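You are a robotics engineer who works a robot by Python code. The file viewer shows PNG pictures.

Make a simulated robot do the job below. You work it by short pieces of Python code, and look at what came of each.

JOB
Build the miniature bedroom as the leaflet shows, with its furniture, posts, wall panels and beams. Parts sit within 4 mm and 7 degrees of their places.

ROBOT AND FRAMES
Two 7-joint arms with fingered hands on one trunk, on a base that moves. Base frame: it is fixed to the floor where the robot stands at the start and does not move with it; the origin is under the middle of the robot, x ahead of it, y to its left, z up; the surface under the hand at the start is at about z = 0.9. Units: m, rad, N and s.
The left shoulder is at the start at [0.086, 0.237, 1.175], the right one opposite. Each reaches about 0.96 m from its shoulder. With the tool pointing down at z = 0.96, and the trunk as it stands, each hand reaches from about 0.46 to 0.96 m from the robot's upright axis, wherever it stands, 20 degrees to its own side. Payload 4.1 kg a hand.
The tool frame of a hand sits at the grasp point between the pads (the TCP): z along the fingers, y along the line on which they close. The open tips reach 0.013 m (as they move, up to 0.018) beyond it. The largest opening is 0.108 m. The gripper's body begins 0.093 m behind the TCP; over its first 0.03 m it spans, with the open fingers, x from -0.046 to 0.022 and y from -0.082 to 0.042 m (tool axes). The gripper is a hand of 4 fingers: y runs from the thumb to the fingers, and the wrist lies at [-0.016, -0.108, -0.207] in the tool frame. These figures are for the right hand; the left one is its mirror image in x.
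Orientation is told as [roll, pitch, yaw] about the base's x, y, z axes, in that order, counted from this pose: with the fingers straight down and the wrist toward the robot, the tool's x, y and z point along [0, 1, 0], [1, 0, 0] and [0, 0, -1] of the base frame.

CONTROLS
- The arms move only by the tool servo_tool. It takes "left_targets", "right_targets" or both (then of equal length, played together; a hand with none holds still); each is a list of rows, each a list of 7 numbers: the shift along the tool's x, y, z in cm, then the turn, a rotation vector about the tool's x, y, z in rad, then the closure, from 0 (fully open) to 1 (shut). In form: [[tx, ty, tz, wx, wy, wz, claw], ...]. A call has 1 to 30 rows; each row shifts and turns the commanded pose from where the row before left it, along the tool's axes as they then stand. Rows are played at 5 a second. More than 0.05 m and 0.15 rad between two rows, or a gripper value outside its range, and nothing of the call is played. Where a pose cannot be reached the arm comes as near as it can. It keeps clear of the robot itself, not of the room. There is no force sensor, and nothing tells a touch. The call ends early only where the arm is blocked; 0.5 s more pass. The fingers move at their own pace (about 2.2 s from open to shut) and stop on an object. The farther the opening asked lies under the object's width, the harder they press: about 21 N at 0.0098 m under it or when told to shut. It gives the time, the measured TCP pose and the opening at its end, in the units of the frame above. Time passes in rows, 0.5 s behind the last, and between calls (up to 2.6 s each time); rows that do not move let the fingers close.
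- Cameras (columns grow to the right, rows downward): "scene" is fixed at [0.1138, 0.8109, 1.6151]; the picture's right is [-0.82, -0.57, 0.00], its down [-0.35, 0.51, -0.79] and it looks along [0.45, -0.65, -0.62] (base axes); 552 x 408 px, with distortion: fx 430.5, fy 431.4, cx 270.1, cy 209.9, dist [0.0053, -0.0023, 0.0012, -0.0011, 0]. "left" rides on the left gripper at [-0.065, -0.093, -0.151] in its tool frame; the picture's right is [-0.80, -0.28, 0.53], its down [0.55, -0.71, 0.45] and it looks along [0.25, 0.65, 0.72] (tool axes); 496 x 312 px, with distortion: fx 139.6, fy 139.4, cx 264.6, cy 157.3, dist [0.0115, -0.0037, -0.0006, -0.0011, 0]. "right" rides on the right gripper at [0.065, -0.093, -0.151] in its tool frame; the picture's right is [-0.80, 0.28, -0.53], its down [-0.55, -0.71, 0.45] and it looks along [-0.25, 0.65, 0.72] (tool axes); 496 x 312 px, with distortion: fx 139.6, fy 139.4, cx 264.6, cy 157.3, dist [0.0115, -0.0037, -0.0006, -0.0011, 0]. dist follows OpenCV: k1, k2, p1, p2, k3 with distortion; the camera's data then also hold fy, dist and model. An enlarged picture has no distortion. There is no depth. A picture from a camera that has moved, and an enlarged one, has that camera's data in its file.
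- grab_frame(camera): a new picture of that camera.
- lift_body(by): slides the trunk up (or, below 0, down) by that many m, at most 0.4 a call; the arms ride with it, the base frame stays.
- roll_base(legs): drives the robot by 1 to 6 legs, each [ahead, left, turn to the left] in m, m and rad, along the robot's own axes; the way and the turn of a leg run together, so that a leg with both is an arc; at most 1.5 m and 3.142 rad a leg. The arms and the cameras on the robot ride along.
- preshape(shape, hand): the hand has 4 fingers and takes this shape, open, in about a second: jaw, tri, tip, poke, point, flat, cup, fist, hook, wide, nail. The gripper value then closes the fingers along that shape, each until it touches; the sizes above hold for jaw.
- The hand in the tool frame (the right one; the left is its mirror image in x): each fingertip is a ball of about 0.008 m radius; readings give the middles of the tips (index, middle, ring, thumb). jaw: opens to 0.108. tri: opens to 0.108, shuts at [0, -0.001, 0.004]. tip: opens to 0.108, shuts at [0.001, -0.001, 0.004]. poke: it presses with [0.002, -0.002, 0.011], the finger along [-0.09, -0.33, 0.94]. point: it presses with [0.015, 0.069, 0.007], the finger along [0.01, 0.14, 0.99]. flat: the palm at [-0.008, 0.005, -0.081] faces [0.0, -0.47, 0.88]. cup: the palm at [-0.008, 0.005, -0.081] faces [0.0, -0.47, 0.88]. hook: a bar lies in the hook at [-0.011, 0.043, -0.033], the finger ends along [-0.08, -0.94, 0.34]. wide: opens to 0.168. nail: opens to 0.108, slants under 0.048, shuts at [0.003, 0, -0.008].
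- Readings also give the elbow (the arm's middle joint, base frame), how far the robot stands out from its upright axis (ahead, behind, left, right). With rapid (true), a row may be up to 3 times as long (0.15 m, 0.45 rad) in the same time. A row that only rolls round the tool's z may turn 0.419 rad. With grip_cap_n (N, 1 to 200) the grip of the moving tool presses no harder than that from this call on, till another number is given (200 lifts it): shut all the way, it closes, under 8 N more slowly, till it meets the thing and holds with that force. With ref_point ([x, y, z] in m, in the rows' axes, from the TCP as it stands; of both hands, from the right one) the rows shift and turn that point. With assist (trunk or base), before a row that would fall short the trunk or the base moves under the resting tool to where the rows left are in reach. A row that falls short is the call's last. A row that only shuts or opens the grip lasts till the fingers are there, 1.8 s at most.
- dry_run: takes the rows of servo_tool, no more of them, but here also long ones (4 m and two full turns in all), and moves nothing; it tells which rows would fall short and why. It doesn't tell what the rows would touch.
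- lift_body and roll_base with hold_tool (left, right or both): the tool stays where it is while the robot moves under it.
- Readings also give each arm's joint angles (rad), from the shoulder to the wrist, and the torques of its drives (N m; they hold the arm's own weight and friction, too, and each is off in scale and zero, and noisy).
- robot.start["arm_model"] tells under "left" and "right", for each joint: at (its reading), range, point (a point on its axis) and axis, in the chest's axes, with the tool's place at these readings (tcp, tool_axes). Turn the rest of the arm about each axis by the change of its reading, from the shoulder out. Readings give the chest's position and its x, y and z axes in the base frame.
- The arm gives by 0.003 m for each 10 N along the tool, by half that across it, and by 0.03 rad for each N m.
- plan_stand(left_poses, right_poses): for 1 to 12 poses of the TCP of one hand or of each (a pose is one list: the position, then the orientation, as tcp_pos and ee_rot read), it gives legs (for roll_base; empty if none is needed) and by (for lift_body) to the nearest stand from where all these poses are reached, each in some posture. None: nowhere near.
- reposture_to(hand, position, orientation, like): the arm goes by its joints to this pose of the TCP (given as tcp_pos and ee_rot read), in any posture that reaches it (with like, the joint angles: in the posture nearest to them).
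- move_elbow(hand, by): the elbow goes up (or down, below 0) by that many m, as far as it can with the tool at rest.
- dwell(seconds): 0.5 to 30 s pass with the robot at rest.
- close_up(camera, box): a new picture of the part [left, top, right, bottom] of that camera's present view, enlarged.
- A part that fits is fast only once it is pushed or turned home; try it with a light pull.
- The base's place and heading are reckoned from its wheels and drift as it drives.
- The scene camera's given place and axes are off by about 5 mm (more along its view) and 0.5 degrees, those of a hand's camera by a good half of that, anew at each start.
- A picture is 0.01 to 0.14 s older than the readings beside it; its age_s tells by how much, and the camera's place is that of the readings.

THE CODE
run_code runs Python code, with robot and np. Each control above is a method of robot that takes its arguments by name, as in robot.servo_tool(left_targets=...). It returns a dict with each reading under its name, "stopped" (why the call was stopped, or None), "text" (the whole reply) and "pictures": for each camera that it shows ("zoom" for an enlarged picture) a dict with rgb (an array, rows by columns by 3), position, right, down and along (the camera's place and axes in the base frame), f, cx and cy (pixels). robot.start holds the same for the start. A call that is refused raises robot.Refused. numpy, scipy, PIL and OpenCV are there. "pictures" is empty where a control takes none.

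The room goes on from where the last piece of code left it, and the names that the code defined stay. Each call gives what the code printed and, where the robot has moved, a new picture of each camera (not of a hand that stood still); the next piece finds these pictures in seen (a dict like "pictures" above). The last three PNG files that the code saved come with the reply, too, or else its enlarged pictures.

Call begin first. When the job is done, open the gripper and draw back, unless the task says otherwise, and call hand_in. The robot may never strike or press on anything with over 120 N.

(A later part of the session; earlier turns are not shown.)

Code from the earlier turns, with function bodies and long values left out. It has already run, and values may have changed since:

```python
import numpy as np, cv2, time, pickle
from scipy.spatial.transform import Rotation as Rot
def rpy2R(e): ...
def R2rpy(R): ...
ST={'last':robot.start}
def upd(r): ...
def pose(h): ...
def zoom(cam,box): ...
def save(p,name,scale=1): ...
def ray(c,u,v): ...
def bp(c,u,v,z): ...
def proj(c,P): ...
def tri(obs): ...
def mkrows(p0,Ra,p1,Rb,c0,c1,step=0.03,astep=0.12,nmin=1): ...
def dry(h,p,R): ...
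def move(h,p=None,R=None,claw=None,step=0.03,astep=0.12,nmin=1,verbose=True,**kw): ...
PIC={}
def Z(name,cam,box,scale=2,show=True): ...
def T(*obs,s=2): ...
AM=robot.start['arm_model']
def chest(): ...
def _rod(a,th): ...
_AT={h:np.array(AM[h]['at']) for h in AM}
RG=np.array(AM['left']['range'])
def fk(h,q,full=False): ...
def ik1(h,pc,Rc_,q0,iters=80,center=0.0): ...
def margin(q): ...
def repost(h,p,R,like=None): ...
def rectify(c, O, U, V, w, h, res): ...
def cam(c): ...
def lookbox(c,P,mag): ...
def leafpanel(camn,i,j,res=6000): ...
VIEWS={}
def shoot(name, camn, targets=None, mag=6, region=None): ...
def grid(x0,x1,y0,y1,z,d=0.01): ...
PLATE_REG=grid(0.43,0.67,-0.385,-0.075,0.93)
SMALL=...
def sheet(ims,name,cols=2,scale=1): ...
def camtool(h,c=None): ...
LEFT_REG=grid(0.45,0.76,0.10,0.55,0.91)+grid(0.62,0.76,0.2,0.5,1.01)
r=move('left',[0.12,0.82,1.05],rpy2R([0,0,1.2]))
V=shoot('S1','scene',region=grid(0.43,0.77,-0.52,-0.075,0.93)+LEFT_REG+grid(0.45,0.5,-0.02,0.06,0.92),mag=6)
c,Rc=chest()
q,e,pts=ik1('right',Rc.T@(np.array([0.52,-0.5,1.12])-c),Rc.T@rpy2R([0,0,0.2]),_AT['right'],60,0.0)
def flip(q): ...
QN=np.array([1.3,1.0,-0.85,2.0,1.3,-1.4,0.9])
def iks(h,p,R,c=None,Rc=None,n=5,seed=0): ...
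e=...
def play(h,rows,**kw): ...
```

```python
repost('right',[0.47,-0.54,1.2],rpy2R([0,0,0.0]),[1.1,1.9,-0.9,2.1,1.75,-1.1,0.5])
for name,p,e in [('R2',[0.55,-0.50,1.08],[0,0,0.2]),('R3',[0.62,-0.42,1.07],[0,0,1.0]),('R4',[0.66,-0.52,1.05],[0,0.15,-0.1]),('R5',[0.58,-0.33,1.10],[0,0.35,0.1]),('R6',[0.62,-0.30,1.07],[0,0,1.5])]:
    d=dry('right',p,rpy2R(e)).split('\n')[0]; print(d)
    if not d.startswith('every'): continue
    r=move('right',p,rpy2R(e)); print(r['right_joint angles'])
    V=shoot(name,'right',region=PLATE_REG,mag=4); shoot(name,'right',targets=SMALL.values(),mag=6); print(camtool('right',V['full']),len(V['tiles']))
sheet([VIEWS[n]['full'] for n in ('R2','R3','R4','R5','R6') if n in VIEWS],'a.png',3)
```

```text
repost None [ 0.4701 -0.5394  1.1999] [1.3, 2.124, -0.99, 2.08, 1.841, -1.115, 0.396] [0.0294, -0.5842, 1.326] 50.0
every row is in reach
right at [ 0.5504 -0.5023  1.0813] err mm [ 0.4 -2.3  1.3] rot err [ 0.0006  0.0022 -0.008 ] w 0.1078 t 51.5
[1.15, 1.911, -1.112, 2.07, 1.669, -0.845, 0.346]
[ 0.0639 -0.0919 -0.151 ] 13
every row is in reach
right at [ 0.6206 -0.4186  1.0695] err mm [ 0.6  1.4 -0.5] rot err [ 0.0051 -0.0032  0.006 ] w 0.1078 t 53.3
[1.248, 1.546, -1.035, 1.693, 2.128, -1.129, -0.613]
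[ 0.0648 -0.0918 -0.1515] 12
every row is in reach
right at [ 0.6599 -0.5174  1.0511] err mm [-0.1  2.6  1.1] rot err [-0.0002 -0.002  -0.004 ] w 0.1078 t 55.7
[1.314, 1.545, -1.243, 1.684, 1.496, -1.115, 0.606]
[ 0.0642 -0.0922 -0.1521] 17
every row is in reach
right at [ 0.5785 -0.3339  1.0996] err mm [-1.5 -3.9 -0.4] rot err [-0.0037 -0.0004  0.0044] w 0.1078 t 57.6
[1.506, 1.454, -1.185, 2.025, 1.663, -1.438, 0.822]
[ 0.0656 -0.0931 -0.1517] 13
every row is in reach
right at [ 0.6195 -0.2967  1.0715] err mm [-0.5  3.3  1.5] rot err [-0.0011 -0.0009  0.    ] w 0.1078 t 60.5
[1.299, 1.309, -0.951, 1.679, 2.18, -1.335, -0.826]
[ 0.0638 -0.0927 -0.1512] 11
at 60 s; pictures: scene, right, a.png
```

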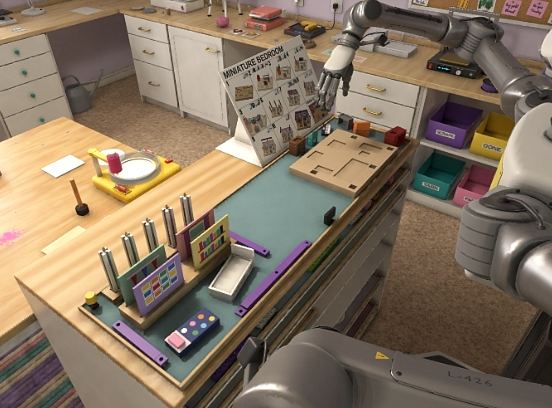

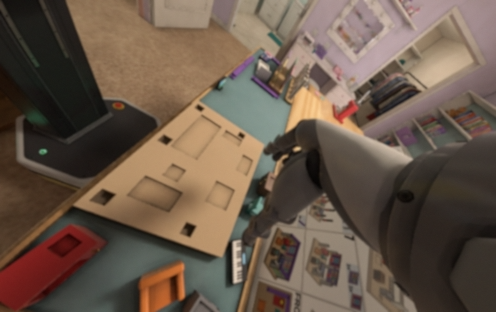

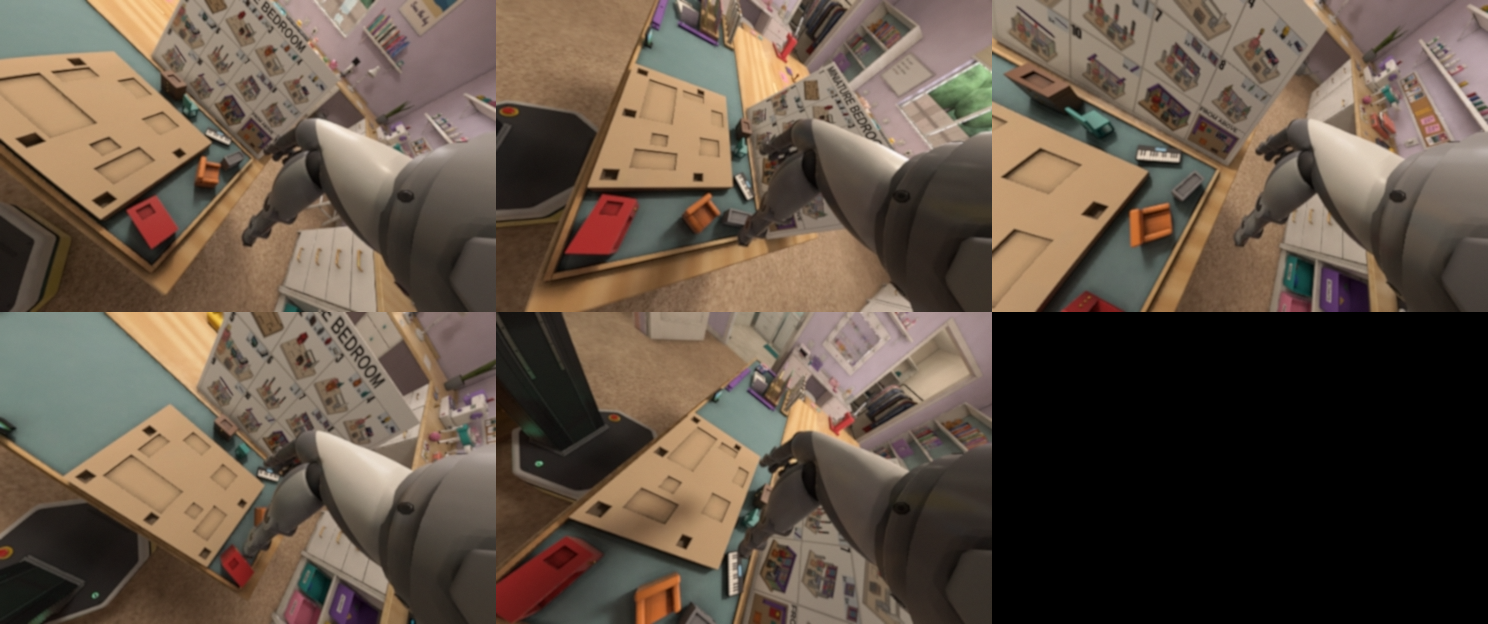

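```python
CAL={'left':np.zeros(6),'right':np.zeros(6),'scene':np.zeros(6)}
def camRT(c): 
    R=np.array([c['right'],c['down'],c['along']]).T; U,_,Vt=np.linalg.svd(R); return U@Vt,np.array(c['position'],float)
def viewRT(V,cal=None,dv=None):
    R,t=camRT(V['full']); d=CAL[V['cam']] if cal is None else cal
    t=t+R@d[:3]; R=R@Rot.from_rotvec(d[3:]).as_matrix()
    if V['cam']!='scene' and V.get('odo') is not None:
        Ro,to=V['odo']; R=Ro@R; t=Ro@t+to
    dv=V.get('dv') if dv is None else dv
    if dv is not None: t=t+dv[:3]; R=Rot.from_rotvec(dv[3:]).as_matrix()@R
    return R,t
def tcam(V,tile):
    R,t=viewRT(V); c=dict(tile); c.update(position=t,right=R[:,0],down=R[:,1],along=R[:,2]); return c
def mosaic(V,O,U,Vv,w,h,res):
    out=np.zeros((int(h*res),int(w*res),3),np.uint8)
    for tl in sorted(V['tiles'],key=lambda t:t['f']):
        im,m=rectify(tcam(V,tl),O,U,Vv,w,h,res); out[m]=im[m]
    return out
def top(V,x0,x1,y0,y1,z,res):
    return mosaic(V,[x1,y1,z],[0,-1,0],[-1,0,0],y1-y0,x1-x0,res)
sheet([top(VIEWS[n],0.42,0.68,-0.40,-0.06,0.928,2000) for n in ('L7','L8','R3','S1')],'a.png',2)
```

```text
at 60 s; pictures: a.png
```

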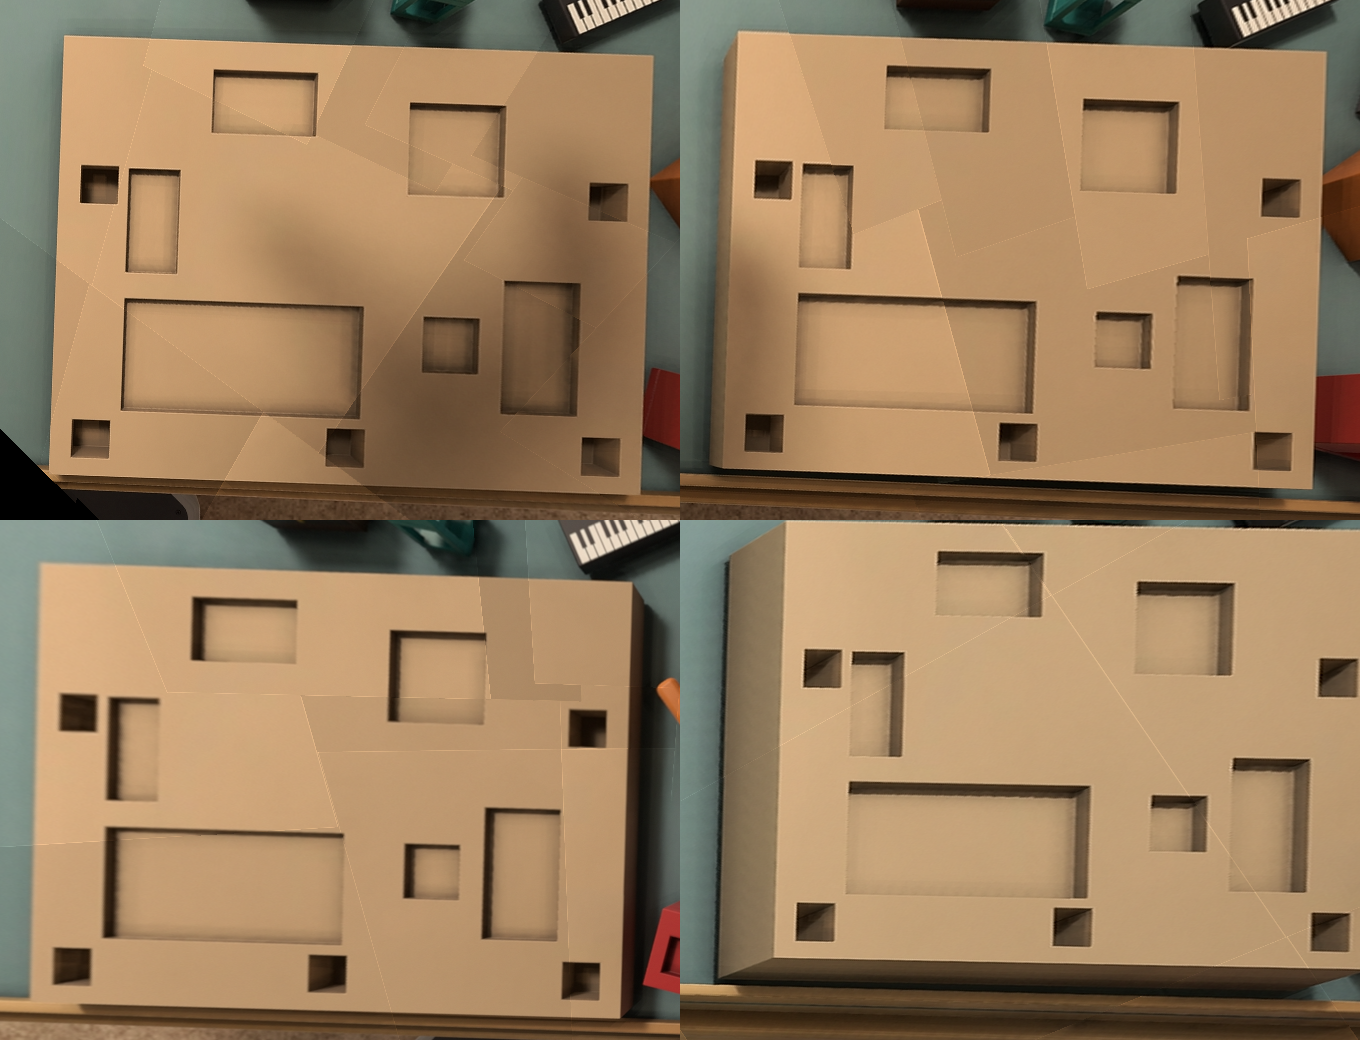

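```python
from scipy.optimize import least_squares
from scipy.ndimage import map_coordinates, gaussian_filter1d
def Rz(a): return _rod(np.array([0,0,1.]),a)
def rectsegs(x0,x1,y0,y1,z):
    c=[[x0,y0,z],[x1,y0,z],[x1,y1,z],[x0,y1,z]]; return [[c[i],c[(i+1)%4]] for i in range(4)]
def boxsegs(x0,x1,y0,y1,z0,z1,top=True,bot=True,vert=True):
    s=[]
    if top: s+=rectsegs(x0,x1,y0,y1,z1)
    if bot: s+=rectsegs(x0,x1,y0,y1,z0)
    if vert: s+=[[[x,y,z0],[x,y,z1]] for x in (x0,x1) for y in (y0,y1)]
    return s
def hidden(P,o,occ,eps=0.0004):
    hid=np.zeros(len(P),bool)
    for R,t,bx in occ:
        Pl=(P-t)@R; ol=(o-t)@R; d=ol-Pl; d=np.where(np.abs(d)<1e-9,1e-9,d)
        for b in bx:
            lo=np.array(b[0::2])+eps; hi=np.array(b[1::2])-eps
            t0=(lo-Pl)/d; t1=(hi-Pl)/d
            tn=np.minimum(t0,t1).max(1); tf=np.maximum(t0,t1).min(1)
            hid|=(tn<tf)&(tf>0)&(tn<1)
    return hid
HANDPOLY={'left':[np.array([(0,130),(45,138),(105,152),(195,117),(226,117),(268,148),(250,178),(262,203),(287,232),(283,252),(245,240),(222,228),(195,197),(140,245),(110,312),(0,312)])],
 'right':[np.array([(496,135),(420,153),(325,115),(298,115),(258,146),(277,172),(262,205),(238,235),(243,252),(275,240),(300,222),(325,195),(385,255),(425,312),(496,312)])]}
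def handmask(V):
    if 'mask' not in V:
        m=np.zeros(V['full']['rgb'].shape[:2],np.uint8)
        for p in V.get('poly',HANDPOLY.get(V['cam'],[])): cv2.fillPoly(m,[np.array(p,np.int32)],1)
        V['mask']=m
    return V['mask']
def samples(segs,sp,end=0.0012):
    L=np.linalg.norm(segs[:,1]-segs[:,0],axis=1); I=[];S=[]
    for i,l in enumerate(L):
        if l<2*end+2e-4: continue
        n=max(1,int((l-2*end)/sp)); I+=[i]*n; S+=list((end+(np.arange(n)+.5)*(l-2*end)/n)/l)
    return np.array(I,int),np.array(S)
def visible(V,segs,occ,I,S):
    R,t=viewRT(V); P=segs[I,0]+S[:,None]*(segs[I,1]-segs[I,0]); X=(P-t)@R
    ok=(X[:,2]>0.02)&~hidden(P,t,occ)
    f=V['full']; z=np.maximum(X[:,2],1e-3); u=f['f']*X[:,0]/z+f['cx']; v=f['f']*X[:,1]/z+f['cy']; m=handmask(V)
    ok&=m[np.clip(v,0,m.shape[0]-1).astype(int),np.clip(u,0,m.shape[1]-1).astype(int)]==0
    return ok,P,X
def measure(V,segs,occ,rng=0.0015,sp=0.003,shift=None,gmin=2.0):
    if shift is not None: segs=segs+shift; occ=[(R,t+shift,b) for R,t,b in occ]
    I,S=samples(segs,sp); ok,P,X=visible(V,segs,occ,I,S); R,t=viewRT(V)
    D=segs[I,1]-segs[I,0]; D/=np.linalg.norm(D,axis=1)[:,None]; X2=X+0.001*D@R
    z=np.maximum(X[:,2],1e-3); x=X[:,:2]/z[:,None]; x2=X2[:,:2]/np.maximum(X2[:,2:],1e-3)
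    d=x2-x; dl=np.linalg.norm(d,axis=1); ok&=dl*z>0.00025; d/=np.maximum(dl,1e-12)[:,None]; n=np.stack([-d[:,1],d[:,0]],1)
    done=~ok; out=[]
    for tl in sorted(V['tiles'],key=lambda t:-t['f']):
        H,W=tl['rgb'].shape[:2]; uv=x*tl['f']+[tl['cx'],tl['cy']]; rp=np.maximum(rng*tl['f']/z,2.0)
        mg=np.minimum(rp,15)+4
        sel=np.where(~done&(uv[:,0]>mg)&(uv[:,0]<W-mg)&(uv[:,1]>mg)&(uv[:,1]<H-mg))[0]
        if not len(sel): continue
        done[sel]=True; K=np.ceil(rp[sel].max())+4; s=np.arange(-K,K+.01,0.5); a=np.arange(-2,2.1,1.0)
        G=uv[sel,None,None,:]+s[None,:,None,None]*n[sel,None,None,:]+a[None,None,:,None]*d[sel,None,None,:]
        G=G.reshape(len(sel),-1,2).astype(np.float32)
        pr=cv2.remap(tl['rgb'].astype(np.float32),G[...,0],G[...,1],cv2.INTER_LINEAR,borderMode=cv2.BORDER_REPLICATE).reshape(len(sel),len(s),len(a),3).mean(2)
        g=np.linalg.norm(gaussian_filter1d(pr,1.6,axis=1,order=1,mode='nearest'),axis=2)*2/1.732
        for k,i in enumerate(sel):
            gk=g[k]; pk=np.where((gk[1:-1]>gk[:-2])&(gk[1:-1]>=gk[2:])&(np.abs(s[1:-1])<=rp[i])&(gk[1:-1]>gmin))[0]+1
            if not len(pk): continue
            j=pk[np.argmax(np.sqrt(gk[pk])*np.exp(-0.5*(s[pk]/(0.7*rp[i]))**2))]
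            den=gk[j-1]-2*gk[j]+gk[j+1]; off=s[j]+0.5*0.5*(gk[j-1]-gk[j+1])/den
            m=x[i]+off*n[i]/tl['f']; sig=(0.35+3.0/gk[j])*(1.4 if V['cam']=='right' else 1)/tl['f']
            out.append([I[i],S[i],m[0],m[1],sig,z[i]])
    return np.array(out).reshape(-1,6)
def eres(M,segs,R,t):
    I=M[:,0].astype(int); A=(segs[I,0]-t)@R; B=(segs[I,1]-t)@R; N=np.cross(A,B)
    return (N[:,0]*M[:,2]+N[:,1]*M[:,3]+N[:,2])/np.linalg.norm(N[:,:2],axis=1)
def px2w(u,v): return np.array([0.68-v/2000,-0.06-u/2000])
PL={'x':0.5476,'y':-0.236,'z':0.928,'yaw':-0.034,'rx':0.,'ry':0.,'lx':0.219,'ly':0.2945}
seed=dict(dresser=[(214,70),(316,136)],arm=[(410,103),(503,197)],stand=[(129,169),(178,273)],bed=[(125,298),(360,418)],chair=[(424,317),(478,374)],desk=[(505,281),(577,416)],FL=[(81,165),(118,204)],FR=[(590,183),(627,221)],NL=[(72,420),(109,458)],NM=[(327,429),(363,467)],NR=[(582,438),(618,476)])
for k,(a,b) in seed.items():
    A,B=[Rz(PL['yaw'])[:2,:2].T@(px2w(*q)-[PL['x'],PL['y']]) for q in (a,b)]
    PL[k+'_x'],PL[k+'_y']=(A+B)/2; PL[k+'_lx'],PL[k+'_ly']=np.abs(A-B)
POCK=list(seed)
def poseRT(p): return Rot.from_rotvec([p.get('rx',0),p.get('ry',0),0]).as_matrix()@Rz(p['yaw']),np.array([p['x'],p['y'],p['z']])
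def plate_model(p):
    s=rectsegs(-p['lx']/2,p['lx']/2,-p['ly']/2,p['ly']/2,0)
    for k in POCK: s+=rectsegs(p[k+'_x']-p[k+'_lx']/2,p[k+'_x']+p[k+'_lx']/2,p[k+'_y']-p[k+'_ly']/2,p[k+'_y']+p[k+'_ly']/2,0)
    R,t=poseRT(p); return np.array(s)@R.T+t,[]
def coarse(V,segs,rng=0.03,res=1500):
    x0,x1,y0,y1=segs[...,0].min()-rng,segs[...,0].max()+rng,segs[...,1].min()-rng,segs[...,1].max()+rng
    im=top(V,x0,x1,y0,y1,segs[0,0,2],res).astype(np.float32).mean(2); im=cv2.GaussianBlur(im,(0,0),1)
    gx=np.abs(cv2.Sobel(im,cv2.CV_32F,1,0)); gy=np.abs(cv2.Sobel(im,cv2.CV_32F,0,1)); g=np.sqrt(np.minimum(np.hypot(gx,gy),80)); g=cv2.GaussianBlur(g,(0,0),1)
    I,S=samples(segs,0.002); P=segs[I,0]+S[:,None]*(segs[I,1]-segs[I,0])
    u=((y1-P[:,1])*res).astype(int); v=((x1-P[:,0])*res).astype(int); K=int(rng*res)-1
    sc=np.array([[g[v+a,u+b].sum() for b in range(-K,K+1)] for a in range(-K,K+1)]); a,b=np.unravel_index(sc.argmax(),sc.shape)
    return np.array([-(a-K)/res,-(b-K)/res,0])
segs,_=plate_model(PL)
CV=['L3','L4','L5','L6','L7','L8','R2','R3','R4','R5','R6','S1']
SH={n:coarse(VIEWS[n],segs) for n in CV}; print(SH)
MS={n:measure(VIEWS[n],segs,[],0.002,0.004,SH[n]) for n in CV}; print({n:len(m) for n,m in MS.items()})
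```

```text
{'L3': array([0.0007, 0.006 , 0.    ]), 'L4': array([-0.0027,  0.0073,  0.    ]), 'L5': array([0.0007, 0.0087, 0.    ]), 'L6': array([0.0013, 0.0047, 0.    ]), 'L7': array([0., 0., 0.]), 'L8': array([0.002 , 0.0033, 0.    ]), 'R2': array([-0.0007,  0.008 ,  0.    ]), 'R3': array([-0.0033,  0.01  ,  0.    ]), 'R4': array([-0.0027,  0.0087,  0.    ]), 'R5': array([-0.002,  0.006,  0.   ]), 'R6': array([-0.0047,  0.01  ,  0.    ]), 'S1': array([ 0.02 , -0.024,  0.   ])}
{'L3': 346, 'L4': 270, 'L5': 530, 'L6': 492, 'L7': 594, 'L8': 594, 'R2': 521, 'R3': 591, 'R4': 180, 'R5': 571, 'R6': 584, 'S1': 592}
at 60 s; pictures: none, as the robot has not moved
```

```python
def ba(MS,PL,sv=(0.0005,0.001),perview=True):
    keys=list(PL); names=list(MS); cams=['left','right','scene']
    hv=[n for n in names if VIEWS[n]['cam']!='scene'] if perview else []
    x0=np.r_[[PL[k] for k in keys],np.concatenate([CAL[c] for c in cams]),np.concatenate([VIEWS[n].get('dv',np.zeros(6)) for n in hv]) if hv else []]
    def unpack(x):
        p=dict(zip(keys,x[:len(keys)])); cal={c:x[len(keys)+6*i:len(keys)+6*i+6] for i,c in enumerate(cams)}
        o=len(keys)+18; dv={n:x[o+6*i:o+6*i+6] for i,n in enumerate(hv)}; return p,cal,dv
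    def f(x,det=False):
        p,cal,dv=unpack(x); segs,_=plate_model(p); r=[]; D={}
        for n in names:
            V=VIEWS[n]; R,t=viewRT(V,cal[V['cam']],dv.get(n,np.zeros(6))); e=eres(MS[n],segs,R,t); D[n]=e*MS[n][:,5]
            e=e/MS[n][:,4]; r.append(0.5*np.sign(e)*np.sqrt(4*np.log1p(e*e/4)))
        for c in cams: r.append(cal[c]/(np.r_[[0.003]*3,[0.006]*3]*(2 if c=='scene' else 1)))
        for n in hv: r.append(dv[n]/np.r_[[sv[0]]*3,[sv[1]]*3])
        r.append([p['rx']/0.0005,p['ry']/0.0005])
        return D if det else np.concatenate(r)
    s=least_squares(f,x0,x_scale=0.001,max_nfev=40); p,cal,dv=unpack(s.x); CAL.update(cal)
    for n in names: VIEWS[n]['dv']=dv.get(n,np.zeros(6))
    D=f(s.x,True)
    for n in names: print(n,'med mm %.3f'%(np.median(np.abs(D[n]))*1000),VIEWS[n]['dv']*1000)
    print({c:cal[c]*1000 for c in cams},s.cost)
    return p
PL=ba(MS,PL)
segs,_=plate_model(PL); MS={n:measure(VIEWS[n],segs,[],0.0012,0.004) for n in CV}
PL=ba(MS,PL)
print({k:round(v*1000,2) for k,v in PL.items()})
```

```text
L3 med mm 0.044 [-0.5266  0.7859  0.5243  1.3253  0.6123 -0.5276]
L4 med mm 0.055 [ 0.5602  0.3921 -0.7656 -0.2115 -0.7775 -1.186 ]
L5 med mm 0.057 [-0.3666 -0.744   0.2794  0.6987  0.3617 -2.0497]
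L6 med mm 0.090 [ 0.5685 -0.4214 -0.082  -0.3286  0.221   8.2783]
L7 med mm 0.048 [ 0.375   0.3528 -0.1746  0.7641 -0.5217 -3.0403]
L8 med mm 0.066 [-0.45   -0.6047  0.2595 -1.3805 -0.9146 -1.2199]
R2 med mm 0.077 [-0.1134  0.4248  0.3211  0.3731  0.531   0.4574]
R3 med mm 0.081 [ 0.2568  0.2232 -0.127   0.7608 -0.0749  0.1778]
R4 med mm 0.075 [-0.6056 -0.5984  0.3945 -0.0594  0.3342  2.6133]
R5 med mm 0.073 [ 0.4677  0.2284  0.0953 -0.3987 -0.5222 -0.4802]
R6 med mm 0.068 [-0.1345 -0.0938 -0.7523 -0.6367 -0.0059 -2.7697]
S1 med mm 0.062 [0. 0. 0. 0. 0. 0.]
{'left': array([ 5.4048, -0.986 , -0.7413, -3.7117, -3.1505,  1.9772]), 'right': array([  0.7459,  -0.6046,   0.5333, -10.5096,  -2.7106,   2.5981]), 'scene': array([-0.8655,  2.34  , -9.4458, -9.6935,  5.0073,  9.6277])} 248.47299604250597
L3 med mm 0.042 [-0.5423  0.7923  0.5058  1.3382  0.5525 -0.5952]
L4 med mm 0.049 [ 0.5532  0.3861 -0.7709 -0.2163 -0.7953 -1.2556]
L5 med mm 0.054 [-0.3823 -0.7202  0.272   0.6607  0.3383 -2.1568]
L6 med mm 0.070 [ 0.5641 -0.5275 -0.0296 -0.0809  0.2912  8.667 ]
L7 med mm 0.045 [ 0.4015  0.3826 -0.1883  0.6929 -0.5259 -3.1232]
L8 med mm 0.060 [-0.4349 -0.5893  0.2412 -1.4681 -0.9393 -1.2745]
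R2 med mm 0.073 [-0.0916  0.451   0.2856  0.3503  0.5292  0.5203]
R3 med mm 0.083 [ 0.2641  0.2434 -0.1612  0.7597 -0.1005  0.2166]
R4 med mm 0.062 [-0.634  -0.6553  0.4904  0.0663  0.3263  2.638 ]
R5 med mm 0.070 [ 0.4539  0.2729  0.1133 -0.5222 -0.503  -0.6325]
R6 med mm 0.067 [-0.1217 -0.0909 -0.7861 -0.6113 -0.0213 -2.733 ]
S1 med mm 0.058 [0. 0. 0. 0. 0. 0.]
{'left': array([ 5.3682, -1.0514, -0.7462, -3.8216, -3.1147,  2.0047]), 'right': array([  0.7935,  -0.6446,   0.4917, -10.5984,  -2.7144,   2.6845]), 'scene': array([-1.0279,  2.1893, -9.3583, -9.7582,  5.1307,  9.6545])} 181.92908627702425
{'x': np.float64(544.54), 'y': np.float64(-231.09), 'z': np.float64(931.26), 'yaw': np.float64(-35.6), 'rx': np.float64(-0.29), 'ry': np.float64(0.15), 'lx': np.float64(215.5), 'ly': np.float64(289.25), 'dresser_x': np.float64(77.91), 'dresser_y': np.float64(44.9), 'dresser_lx': np.float64(31.3), 'dresser_ly': np.float64(51.24), 'arm_x': np.float64(57.88), 'arm_y': np.float64(-49.92), 'arm_lx': np.float64(45.1), 'arm_ly': np.float64(47.18), 'stand_x': np.float64(17.99), 'stand_y': np.float64(97.75), 'stand_lx': np.float64(51.12), 'stand_ly': np.float64(25.34), 'bed_x': np.float64(-47.79), 'bed_y': np.float64(51.85), 'bed_lx': np.float64(55.16), 'bed_ly': np.float64(117.11), 'chair_x': np.float64(-37.86), 'chair_y': np.float64(-49.88), 'chair_lx': np.float64(27.27), 'chair_ly': np.float64(27.33), 'desk_x': np.float64(-37.87), 'desk_y': np.float64(-93.77), 'desk_lx': np.float64(65.15), 'desk_ly': np.float64(37.33), 'FL_x': np.float64(35.06), 'FL_y': np.float64(124.67), 'FL_lx': np.float64(18.63), 'FL_ly': np.float64(18.52), 'FR_x': np.float64(34.95), 'FR_y': np.float64(-124.72), 'FR_lx': np.float64(18.65), 'FR_ly': np.float64(18.65), 'NL_x': np.float64(-89.7), 'NL_y': np.float64(124.76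), 'NL_lx': np.float64(18.61), 'NL_ly': np.float64(18.69), 'NM_x': np.float64(-89.73), 'NM_y': np.float64(0.06), 'NM_lx': np.float64(18.6), 'NM_ly': np.float64(18.61), 'NR_x': np.float64(-89.78), 'NR_y': np.float64(-124.66), 'NR_lx': np.float64(18.65), 'NR_ly': np.float64(18.6)}
at 60 s; pictures: none, as the robot has not moved
```

```python
sc=1.0024
for k in PL:
    if k not in('x','y','z','yaw','rx','ry'): PL[k]*=sc
PL['rx']=PL['ry']=0.0
def ba2(MS,PL,free=('x','y','z','yaw'),sv=(0.0005,0.002)):
    keys=list(free); names=list(MS); cams=['left','right','scene']
    hv=[n for n in names if VIEWS[n]['cam']!='scene']
    x0=np.r_[[PL[k] for k in keys],np.concatenate([CAL[c] for c in cams]),np.concatenate([VIEWS[n].get('dv',np.zeros(6)) for n in hv])]
    def unpack(x):
        p=dict(PL); p.update(zip(keys,x[:len(keys)])); cal={c:x[len(keys)+6*i:len(keys)+6*i+6] for i,c in enumerate(cams)}
        o=len(keys)+18; dv={n:x[o+6*i:o+6*i+6] for i,n in enumerate(hv)}; return p,cal,dv
    def f(x):
        p,cal,dv=unpack(x); segs,_=plate_model(p); r=[]
        for n in names:
            V=VIEWS[n]; R,t=viewRT(V,cal[V['cam']],dv.get(n,np.zeros(6))); e=eres(MS[n],segs,R,t)/MS[n][:,4]; r.append(0.5*np.sign(e)*np.sqrt(4*np.log1p(e*e/4)))
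        for c in cams: r.append(cal[c]/(np.r_[[0.003]*3,[0.006]*3]*(2 if c=='scene' else 1)))
        for n in hv: r.append(dv[n]/np.r_[[sv[0]]*3,[sv[1]]*3])
        return np.concatenate(r)
    s=least_squares(f,x0,x_scale=0.001,max_nfev=40); p,cal,dv=unpack(s.x); CAL.update(cal)
    for n in hv: VIEWS[n]['dv']=dv[n]; print(n,dv[n]*1000)
    print({c:cal[c]*1000 for c in cams},s.cost,[round(p[k],5) for k in keys]); return p
PL=ba2(MS,PL)
OCC={}   # static occluders by name: (R,t,boxes)
def rob(e): return np.sign(e)*np.sqrt(4*np.log1p(e*e/4))
def localize(V,segs=None,rngs=(0.003,0.0012),occ=None,verbose=True,sv=(0.002,0.006)):
    if segs is None: segs,_=plate_model(PL)
    occ=list(OCC.values())+(occ or [])
    V.setdefault('dv',np.zeros(6))
    for rng in rngs:
        M=measure(V,segs,occ,rng,0.003)
        def f(x):
            R,t=viewRT(V,None,x); return np.r_[0.5*rob(eres(M,segs,R,t)/M[:,4]/(3 if rng>0.002 else 1)),x/np.r_[[sv[0]]*3,[sv[1]]*3]]
        V['dv']=least_squares(f,V['dv'],x_scale=0.001).x
    R,t=viewRT(V); e=np.abs(eres(M,segs,R,t)*M[:,5])*1000
    if verbose: print('loc n',len(M),'med %.3f inl %.2f'%(np.median(e),(e<0.2).mean()),'dv',V['dv']*1000)
    return R,t
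# nominal camera in tool, from the mean of all readings
CT={}
for h in ('left','right'):
    ts=[];Rs=[]
    for n,V in VIEWS.items():
        if V['cam']==h:
            p=np.array(V['reading'][h+'_tcp_pos']); R=rpy2R(V['reading'][h+'_ee_rot']); Rc,tc=camRT(V['full']); ts.append(R.T@(tc-p)); Rs.append(R.T@Rc)
    print(h,np.mean(ts,0),np.std(ts,0)); CT[h]=(Rot.from_matrix(Rs).mean().as_matrix(),np.array([-0.0653 if h=='left' else 0.0653,-0.093,-0.1513]))
def toolRT(V):
    # tool pose implied by a (localized) view
    R,t=viewRT(V); d=CAL[V['cam']]; R=R@Rot.from_rotvec(d[3:]).as_matrix().T; t=t-R@d[:3]
    Rc,tc=CT[V['cam']]; Rt=R@Rc.T; return Rt,t-Rt@tc
NV=[0]
def snap(h,region=None,mag=3,targets=None,tmag=6,name=None):
    NV[0]+=1; name=name or 'v%d'%NV[0]; VIEWS.pop(name,None)
    V=shoot(name,h,region=region,mag=mag)
    if targets is not None: shoot(name,h,targets=targets,mag=tmag)
    V['name']=name; V['odo']=ST.get('odo'); return V
def dwell(s=0.5): return upd(robot.dwell(seconds=s))
prev=None
for d in ([0,0,0],[0,0,0],[0.05,0,0],[0.05,0,0],[-0.1,0,0],[0,0.1,0],[0,-0.05,0],[0,0,0.1]):
    play('right',[[*d,0,0,0,0]]); dwell(0.5)
    V=snap('right',PLATE_REG,2.5); localize(V,verbose=False); R,t=toolRT(V)
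    if prev is not None: print(d,'moved',R.T@(t-prev[1])*1000,Rot.from_matrix(prev[0].T@R).as_rotvec()*1000,'dv',V['dv']*1000,'read-true',(pose('right')[0]-t)*1000)
    prev=(R,t)
save(seen['scene'],'a.png',0.1)
```

```text
L3 [-0.2343  0.5916  0.47    1.9371  0.6835 -0.6206]
L4 [ 0.5228  0.5822 -0.8319 -0.1638 -2.5401 -1.4582]
L5 [-0.3241 -0.8726  0.2939  1.074   0.5785 -2.2308]
L6 [ 0.4787 -0.6126  0.0094  0.3639  0.8697  9.3024]
L7 [ 0.3306  0.4638 -0.1437  1.2835 -0.4853 -3.2425]
L8 [-0.5817 -0.2024  0.1835 -1.5052 -1.0442 -1.3874]
R2 [-0.0745  0.2348  0.2976  0.5033  0.9859  0.4   ]
R3 [ 0.201   0.0779 -0.2539  0.8795 -0.0958  0.0313]
R4 [-0.303  -0.7781  0.5075 -0.0991  0.6666  3.0887]
R5 [ 0.2587  0.4669  0.2192 -0.4118 -0.5495 -0.8741]
R6 [-0.2384 -0.0246 -0.7929 -0.7766 -0.17   -3.1797]
{'left': array([ 4.9119, -1.1043, -1.5117, -3.6564, -3.3085,  2.2777]), 'right': array([  1.235 ,  -0.8049,  -0.1862, -10.3348,  -2.5883,   2.7922]), 'scene': array([ -1.8024,   2.3227, -12.6812,  -9.8836,   5.1121,  10.0116])} 134.59222632497682 [np.float64(0.54459), np.float64(-0.23082), np.float64(0.93137), np.float64(-0.0358)]
left [-0.0656 -0.0935 -0.1511] [0.0006 0.0009 0.0009]
right [ 0.0645 -0.0923 -0.1515] [0.0007 0.0005 0.0004]
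[0, 0, 0] moved [ 0.0114 -0.1158 -0.0221] [ 0.1774 -0.1045  0.3385] dv [ 0.646   1.2762 -0.4977 -0.1894 -1.486  -0.2037] read-true [-1.2475 -0.6058  0.0572]
[0.05, 0, 0] moved [ 0.0822 -0.3194  0.366 ] [ 0.191  -0.37   -0.1238] dv [ 0.5978  1.2881 -0.4704 -0.2664 -1.5754 -0.2121] read-true [-0.4421 -0.6935 -0.2766]
[0.05, 0, 0] moved [-0.1454 -0.0736  0.0805] [-0.2599  0.2797  0.0896] dv [ 0.5687  1.2676 -0.4565 -0.1233 -1.5813 -0.235 ] read-true [-0.3816 -0.6092 -0.2963]
[-0.1, 0, 0] moved [-1.3904 -0.3292  0.3618] [ 0.2196  0.1067 -0.0706] dv [-1.1417  0.8591 -1.0887  0.8988 -0.1501 -1.6301] read-true [-2.7438 -0.4758 -0.4366]
[0, 0.1, 0] moved [ 0.4068  0.9219 -0.3435] [-0.389  -0.6645 -0.0091] dv [ 0.1161  0.7587  0.5746  0.1439 -1.022  -0.639 ] read-true [-1.9071 -2.2257 -0.6798]
[0, -0.05, 0] moved [-0.5338  0.2182  0.8287] [0.381  0.9265 0.0039] dv [-0.6909  1.2819  0.3439  1.6761 -0.7871  0.3052] read-true [-2.2569 -1.4031  1.3481]
[0, 0, 0.1] moved [ 0.544  -0.4773  0.6199] [ 0.0227 -0.3656  0.0533] dv [-0.9284 -0.1436 -0.8972  3.0083 -2.1222 -1.1129] read-true [-1.8794 -0.3683 -0.6309]
at 68 s; pictures: scene, a.png
```

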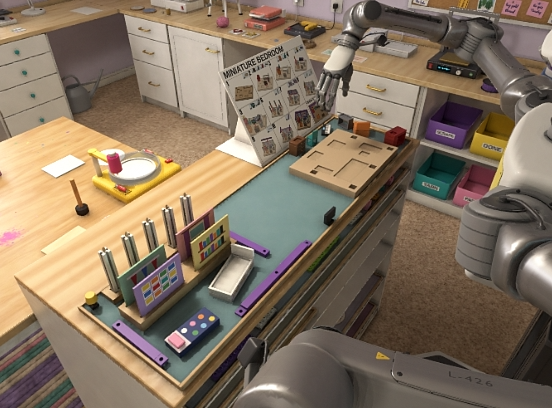

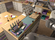

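```python
def cropcam(V,P,size,px,aspect=1.0):
    R,t=viewRT(V); a=np.array(P,float)-t; d=np.linalg.norm(a); a/=d
    r=np.cross(a,[0,0,1.]); r/=np.linalg.norm(r); dn=np.cross(a,r)
    W,H=int(px*aspect),px
    im=mosaic(V,np.array(P)-r*size*aspect/2-dn*size/2,r,dn,size*aspect+1e-9,size+1e-9,px/size)[:H,:W]
    return dict(rgb=np.ascontiguousarray(im),position=t,right=r,down=dn,along=a,f=px/size*d,cx=W/2-.5,cy=H/2-.5)
def draw(c,V,segs,occ=(),col=(0,255,0),sp=0.001):
    I,S=samples(segs,sp,0); P=segs[I,0]+S[:,None]*(segs[I,1]-segs[I,0]); ok=~hidden(P,c['position'],list(occ))
    if ok.any():
        for u,v in proj(c,P[ok]):
            if 0<=u<c['rgb'].shape[1]-1 and 0<=v<c['rgb'].shape[0]-1: c['rgb'][int(round(v)),int(round(u))]=col
def crops(names,P,size,px=360,cols=4,out='a.png',models=(),gain=1.3,sp=None):
    ims=[]
    for n in names:
        V=VIEWS[n] if isinstance(n,str) else n
        c=cropcam(V,P,size,px); c['rgb']=np.clip(c['rgb'].astype(float)*gain,0,255).astype(np.uint8)
        occ=sum([list(m[1]) for m in models],[])
        for k,m in enumerate(models): draw(c,V,m[0],occ,[(0,255,0),(255,255,0),(0,255,255),(255,0,255)][k%4],sp or size/px*2.5)
        cv2.putText(c['rgb'],n if isinstance(n,str) else V['name'],(3,14),0,0.5,(255,255,255),1); ims.append(c); PIC['c%d'%(len(ims)-1)]=c
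    if out: sheet(ims,out,cols)
    return ims
crops(['L3','L4','L6','L7','L8','R3','R4','S1'],[0.715,-0.185,0.925],0.09,out='a.png');
crops(['L5','L6','L7','R2','R3','R4','R6','S1'],[0.485,-0.43,0.925],0.11,out='b.png');
crops(['L3','L5','L6','R2','R3','R4','R6','S1'],[0.685,-0.465,0.925],0.09,out='c.png');
```

```text
at 68 s; pictures: a.png, b.png, c.png
```

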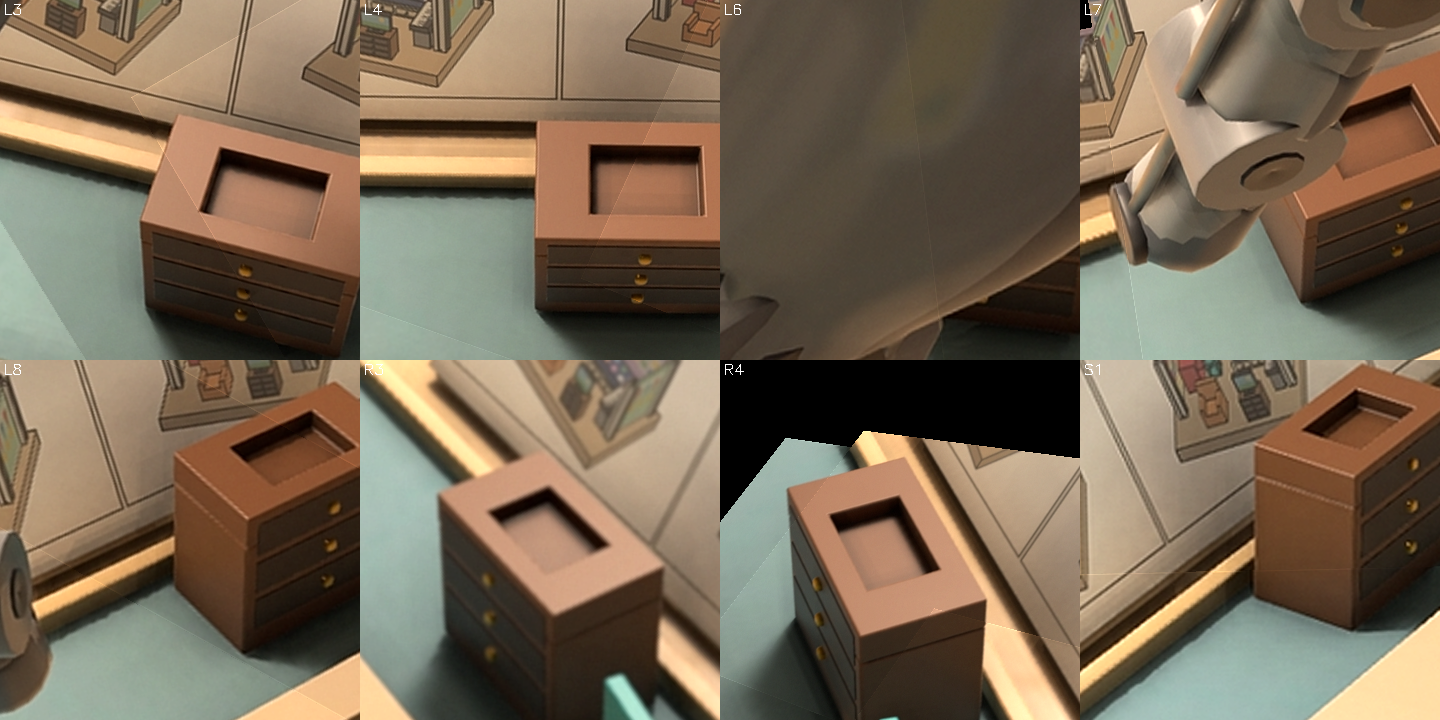

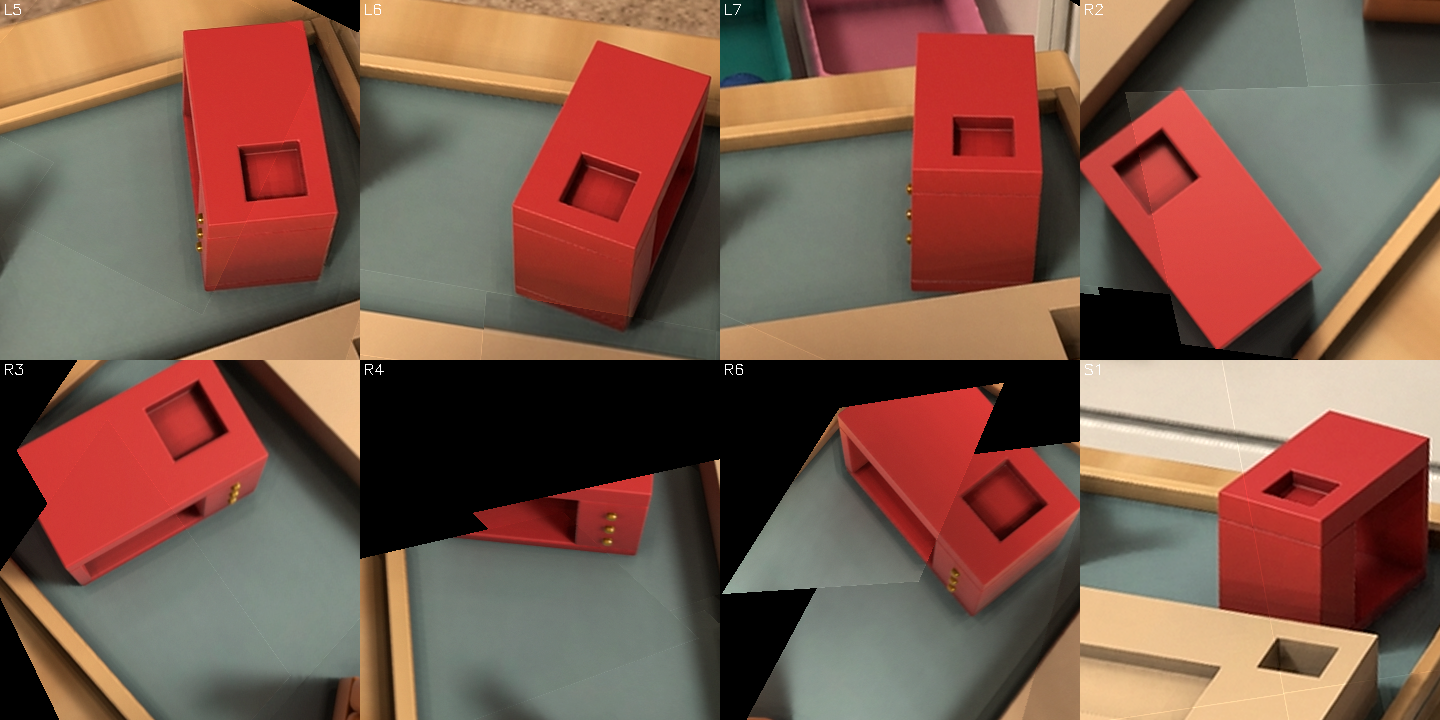

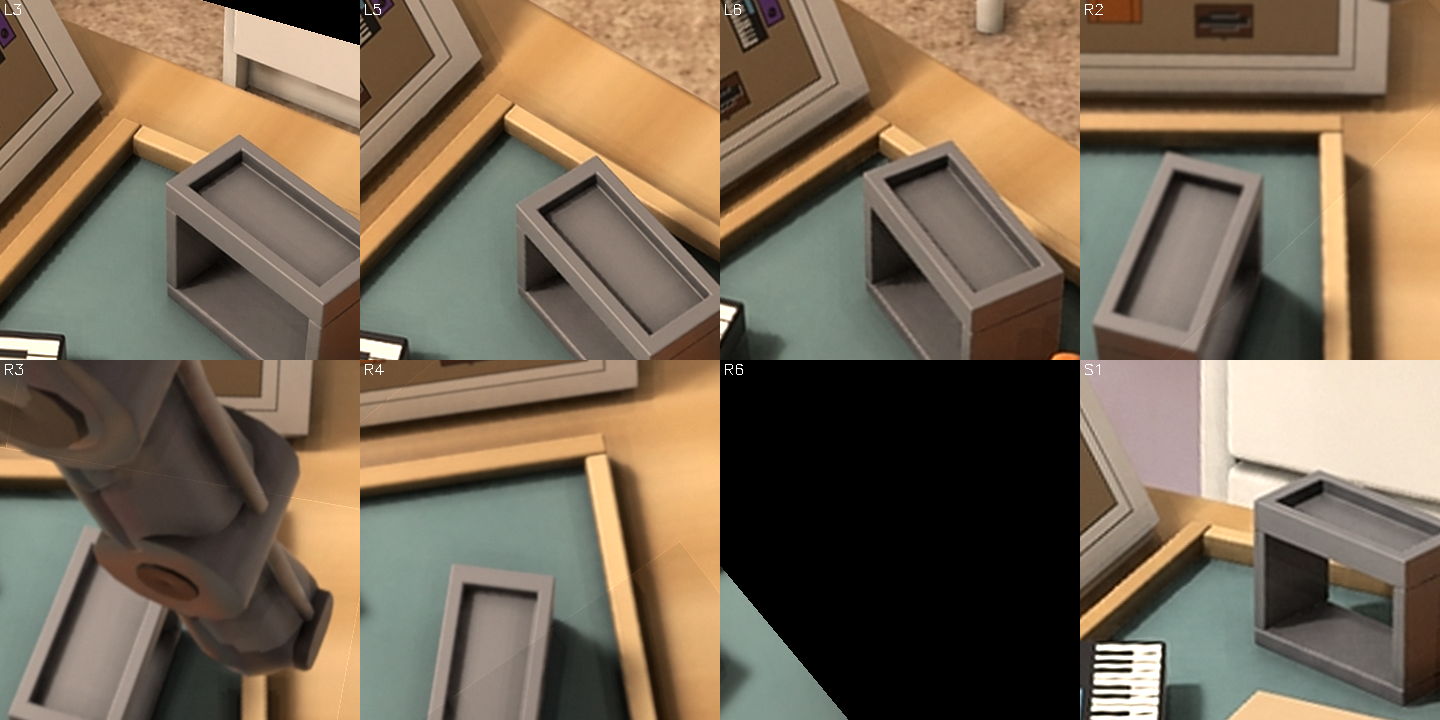

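```python
def TS(ims,*uv,cols=4):
    px=ims[0]['rgb'].shape[0]; P,e=tri([(ims[(v//px)*cols+u//px],u%px,v%px) for u,v in [(int(a),int(b)) for a,b in uv]]); print(P,e); return P
A=crops(['L3','L4','L6','L7','L8','R3','R4','S1'],[0.715,-0.185,0.925],0.09,out=None)
B=crops(['L5','L6','L7','R2','R3','R4','R6','S1'],[0.485,-0.43,0.925],0.11,out=None)
C=crops(['L3','L5','L6','R2','R3','R4','R6','S1'],[0.685,-0.465,0.925],0.09,out=None)
print('dresser');TS(A,(141,222),(536,238),(249,519),(440,494),(1355,477));TS(A,(178,115),(537,122),(174,455),(545,449));TS(A,(555,617),(860,636));TS(A,(147,306),(245,652),(1353,629))
print('desk');TS(B,(204,225),(913,170),(268,454),(1219,492));TS(B,(337,211),(1042,170),(1322,520));TS(B,(184,31),(918,35),(1321,269),(1331,410));TS(B,(205,290),(912,290))
print('stand');TS(C,(167,183),(517,206),(1166,152),(452,565),(1255,500));TS(C,(240,135),(597,156),(1262,176),(553,576));TS(C,(322,307),(1094,324),(1407,560));TS(C,(167,292),(1255,640))
```

```text
dresser
[ 0.687  -0.1835  0.9521] [0.36, 0.08, 0.05, 0.44, 0.18]
[ 0.7165 -0.1844  0.952 ] [0.18, 0.25, 0.31, 0.71]
[ 0.6845 -0.2332  0.9526] [0.2, 0.2]
[ 0.6869 -0.1836  0.9084] [0.04, 0.05, 0.05]
desk
[ 0.4887 -0.3994  0.9561] [0.88, 0.33, 0.4, 0.31]
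[ 0.454  -0.3906  0.9564] [0.07, 0.12, 0.06]
[ 0.4718 -0.4609  0.9559] [0.09, 0.53, 0.22, 0.58]
[ 0.4883 -0.3998  0.9078] [0.01, 0.01]
stand
[ 0.6763 -0.4428  0.9477] [0.09, 0.16, 0.18, 0.03, 0.15]
[ 0.6688 -0.4651  0.9477] [0.04, 0.21, 0.12, 0.31]
[ 0.6297 -0.4271  0.9474] [0.67, 0.23, 0.54]
[ 0.6767 -0.4434  0.9087] [0.15, 0.15]
at 68 s; pictures: none, as the robot has not moved
```

```python
ZM=0.9074
def xf(p,s,boxes):
    R,t=poseRT(p); return np.array(s,float)@R.T+t,[(R,t,boxes)]
def cbox(lx,ly,z0,z1,cx=0,cy=0): return (cx-lx/2,cx+lx/2,cy-ly/2,cy+ly/2,z0,z1)
def m_box(p):
    b=cbox(p['lx'],p['ly'],0,p['h']); s=boxsegs(*b)
    if 'qlx' in p: s+=rectsegs(*cbox(p['qlx'],p['qly'],0,0,p.get('qx',0),p.get('qy',0))[:4],p['h'])
    return xf(p,s,[b])
def plate_occ():
    R,t=poseRT(PL); return (R,t,[cbox(PL['lx'],PL['ly'],-0.024,0)])
def fit(model,p,views,free,rngs=(0.002,0.001,0.0006),prior=None,occ=None,sp=0.002,verbose=True,useplate=True,skip=()):
    p=dict(p); views=[VIEWS[v] if isinstance(v,str) else v for v in views]; free=list(free); prior=prior or {}
    oc=[o for k,o in OCC.items() if k not in skip]+(occ or [])+([plate_occ()] if useplate else [])
    RT=[viewRT(V) for V in views]
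    for rng in rngs:
        segs,o=model(p); Ms=[measure(V,segs,o+oc,rng,sp) for V in views]
        def f(x):
            q=dict(p); q.update(zip(free,x)); sg,_=model(q)
            r=[0.5*rob(eres(M,sg,R,t)/np.hypot(M[:,4],(0.00008+0.1*max(rng-0.0006,0))/M[:,5])) for M,(R,t) in zip(Ms,RT) if len(M)]
            r.append([(q[k]-m)/s for k,(m,s) in prior.items()]); r.append((x-x0)*1.0)
            return np.concatenate(r)
        x0=np.array([p[k] for k in free]); s=least_squares(f,x0,x_scale=0.001); p.update(zip(free,map(float,s.x)))
    sg,_=model(p); sd=np.sqrt(np.diag(np.linalg.inv(s.jac.T@s.jac+1e-6*np.eye(len(free)))))
    if verbose:
        print(' '.join('%d:%.2f'%(len(M),np.median(np.abs(eres(M,sg,R,t)*M[:,5]))*1000) if len(M) else '0' for M,(R,t) in zip(Ms,RT)))
        print('  '+' '.join('%s=%.2f(%.2f)'%((k,np.degrees(p[k]),np.degrees(e)) if k in('yaw','rx','ry') else (k,p[k]*1000,e*1000)) for k,e in zip(free,sd)))
    return p
VIEWS['L6bad']=VIEWS.pop('L6')
PT={}
PT['dresser']=fit(m_box,dict(x=0.7005,y=-0.2088,z=ZM,yaw=np.pi-0.045,lx=.03,ly=.05,h=0.045,qlx=0.0173,qly=0.027),['L3','L4','L7','L8','R2','R3','R4','R5','S1'],'x y z yaw lx ly h qlx qly'.split())
PT['desk']=fit(m_box,dict(x=0.463,y=-0.426,z=ZM,yaw=-np.pi/2-0.265,lx=.064,ly=.036,h=0.0485,qlx=0.0173,qly=0.0173,qx=-0.018,qy=0),['L5','L7','L8','R2','R3','R5','R6','S1'],'x y z yaw lx ly h qlx qly qx qy'.split())
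PT['stand']=fit(m_box,dict(x=0.649,y=-0.446,z=ZM,yaw=-0.33,lx=.05,ly=.024,h=0.040,qlx=0.042,qly=0.016),['L3','L5','L7','L8','R2','R4','S1'],'x y z yaw lx ly h qlx qly'.split())
def cen(p,dz=0.02): return [p['x'],p['y'],p['z']+dz]
ims=crops(['L4','L8','R3','S1'],cen(PT['dresser']),0.09,out=None,models=[m_box(PT['dresser'])])+crops(['L5','L7','R3','S1'],cen(PT['desk']),0.1,out=None,models=[m_box(PT['desk'])])+crops(['L3','L5','R2','S1'],cen(PT['stand']),0.09,out=None,models=[m_box(PT['stand'])])
sheet(ims,'a.png',4)
```

```text
200:0.12 197:0.10 107:0.06 188:0.12 161:0.14 160:0.17 191:0.11 182:0.14 195:0.09
  x=700.56(0.03) y=-208.47(0.02) z=907.88(0.12) yaw=177.34(0.07) lx=29.48(0.05) ly=49.75(0.05) h=44.48(0.13) qlx=17.49(0.09) qly=25.54(0.10)
229:0.12 182:0.07 198:0.14 124:0.16 136:0.07 183:0.13 184:0.08 196:0.15
  x=463.20(0.02) y=-425.45(0.03) z=908.48(0.17) yaw=-105.10(0.04) lx=64.02(0.06) ly=35.77(0.03) h=47.80(0.18) qlx=17.26(0.10) qly=16.13(0.19) qx=-17.03(0.06) qy=-1.45(0.10)
204:0.08 204:0.14 202:0.13 203:0.11 189:0.15 147:0.09 201:0.12
  x=649.45(0.03) y=-446.13(0.04) z=907.89(0.11) yaw=-18.75(0.08) lx=49.60(0.08) ly=23.86(0.05) h=39.52(0.11) qlx=41.51(0.12) qly=17.39(0.07)
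at 68 s; pictures: a.png
```

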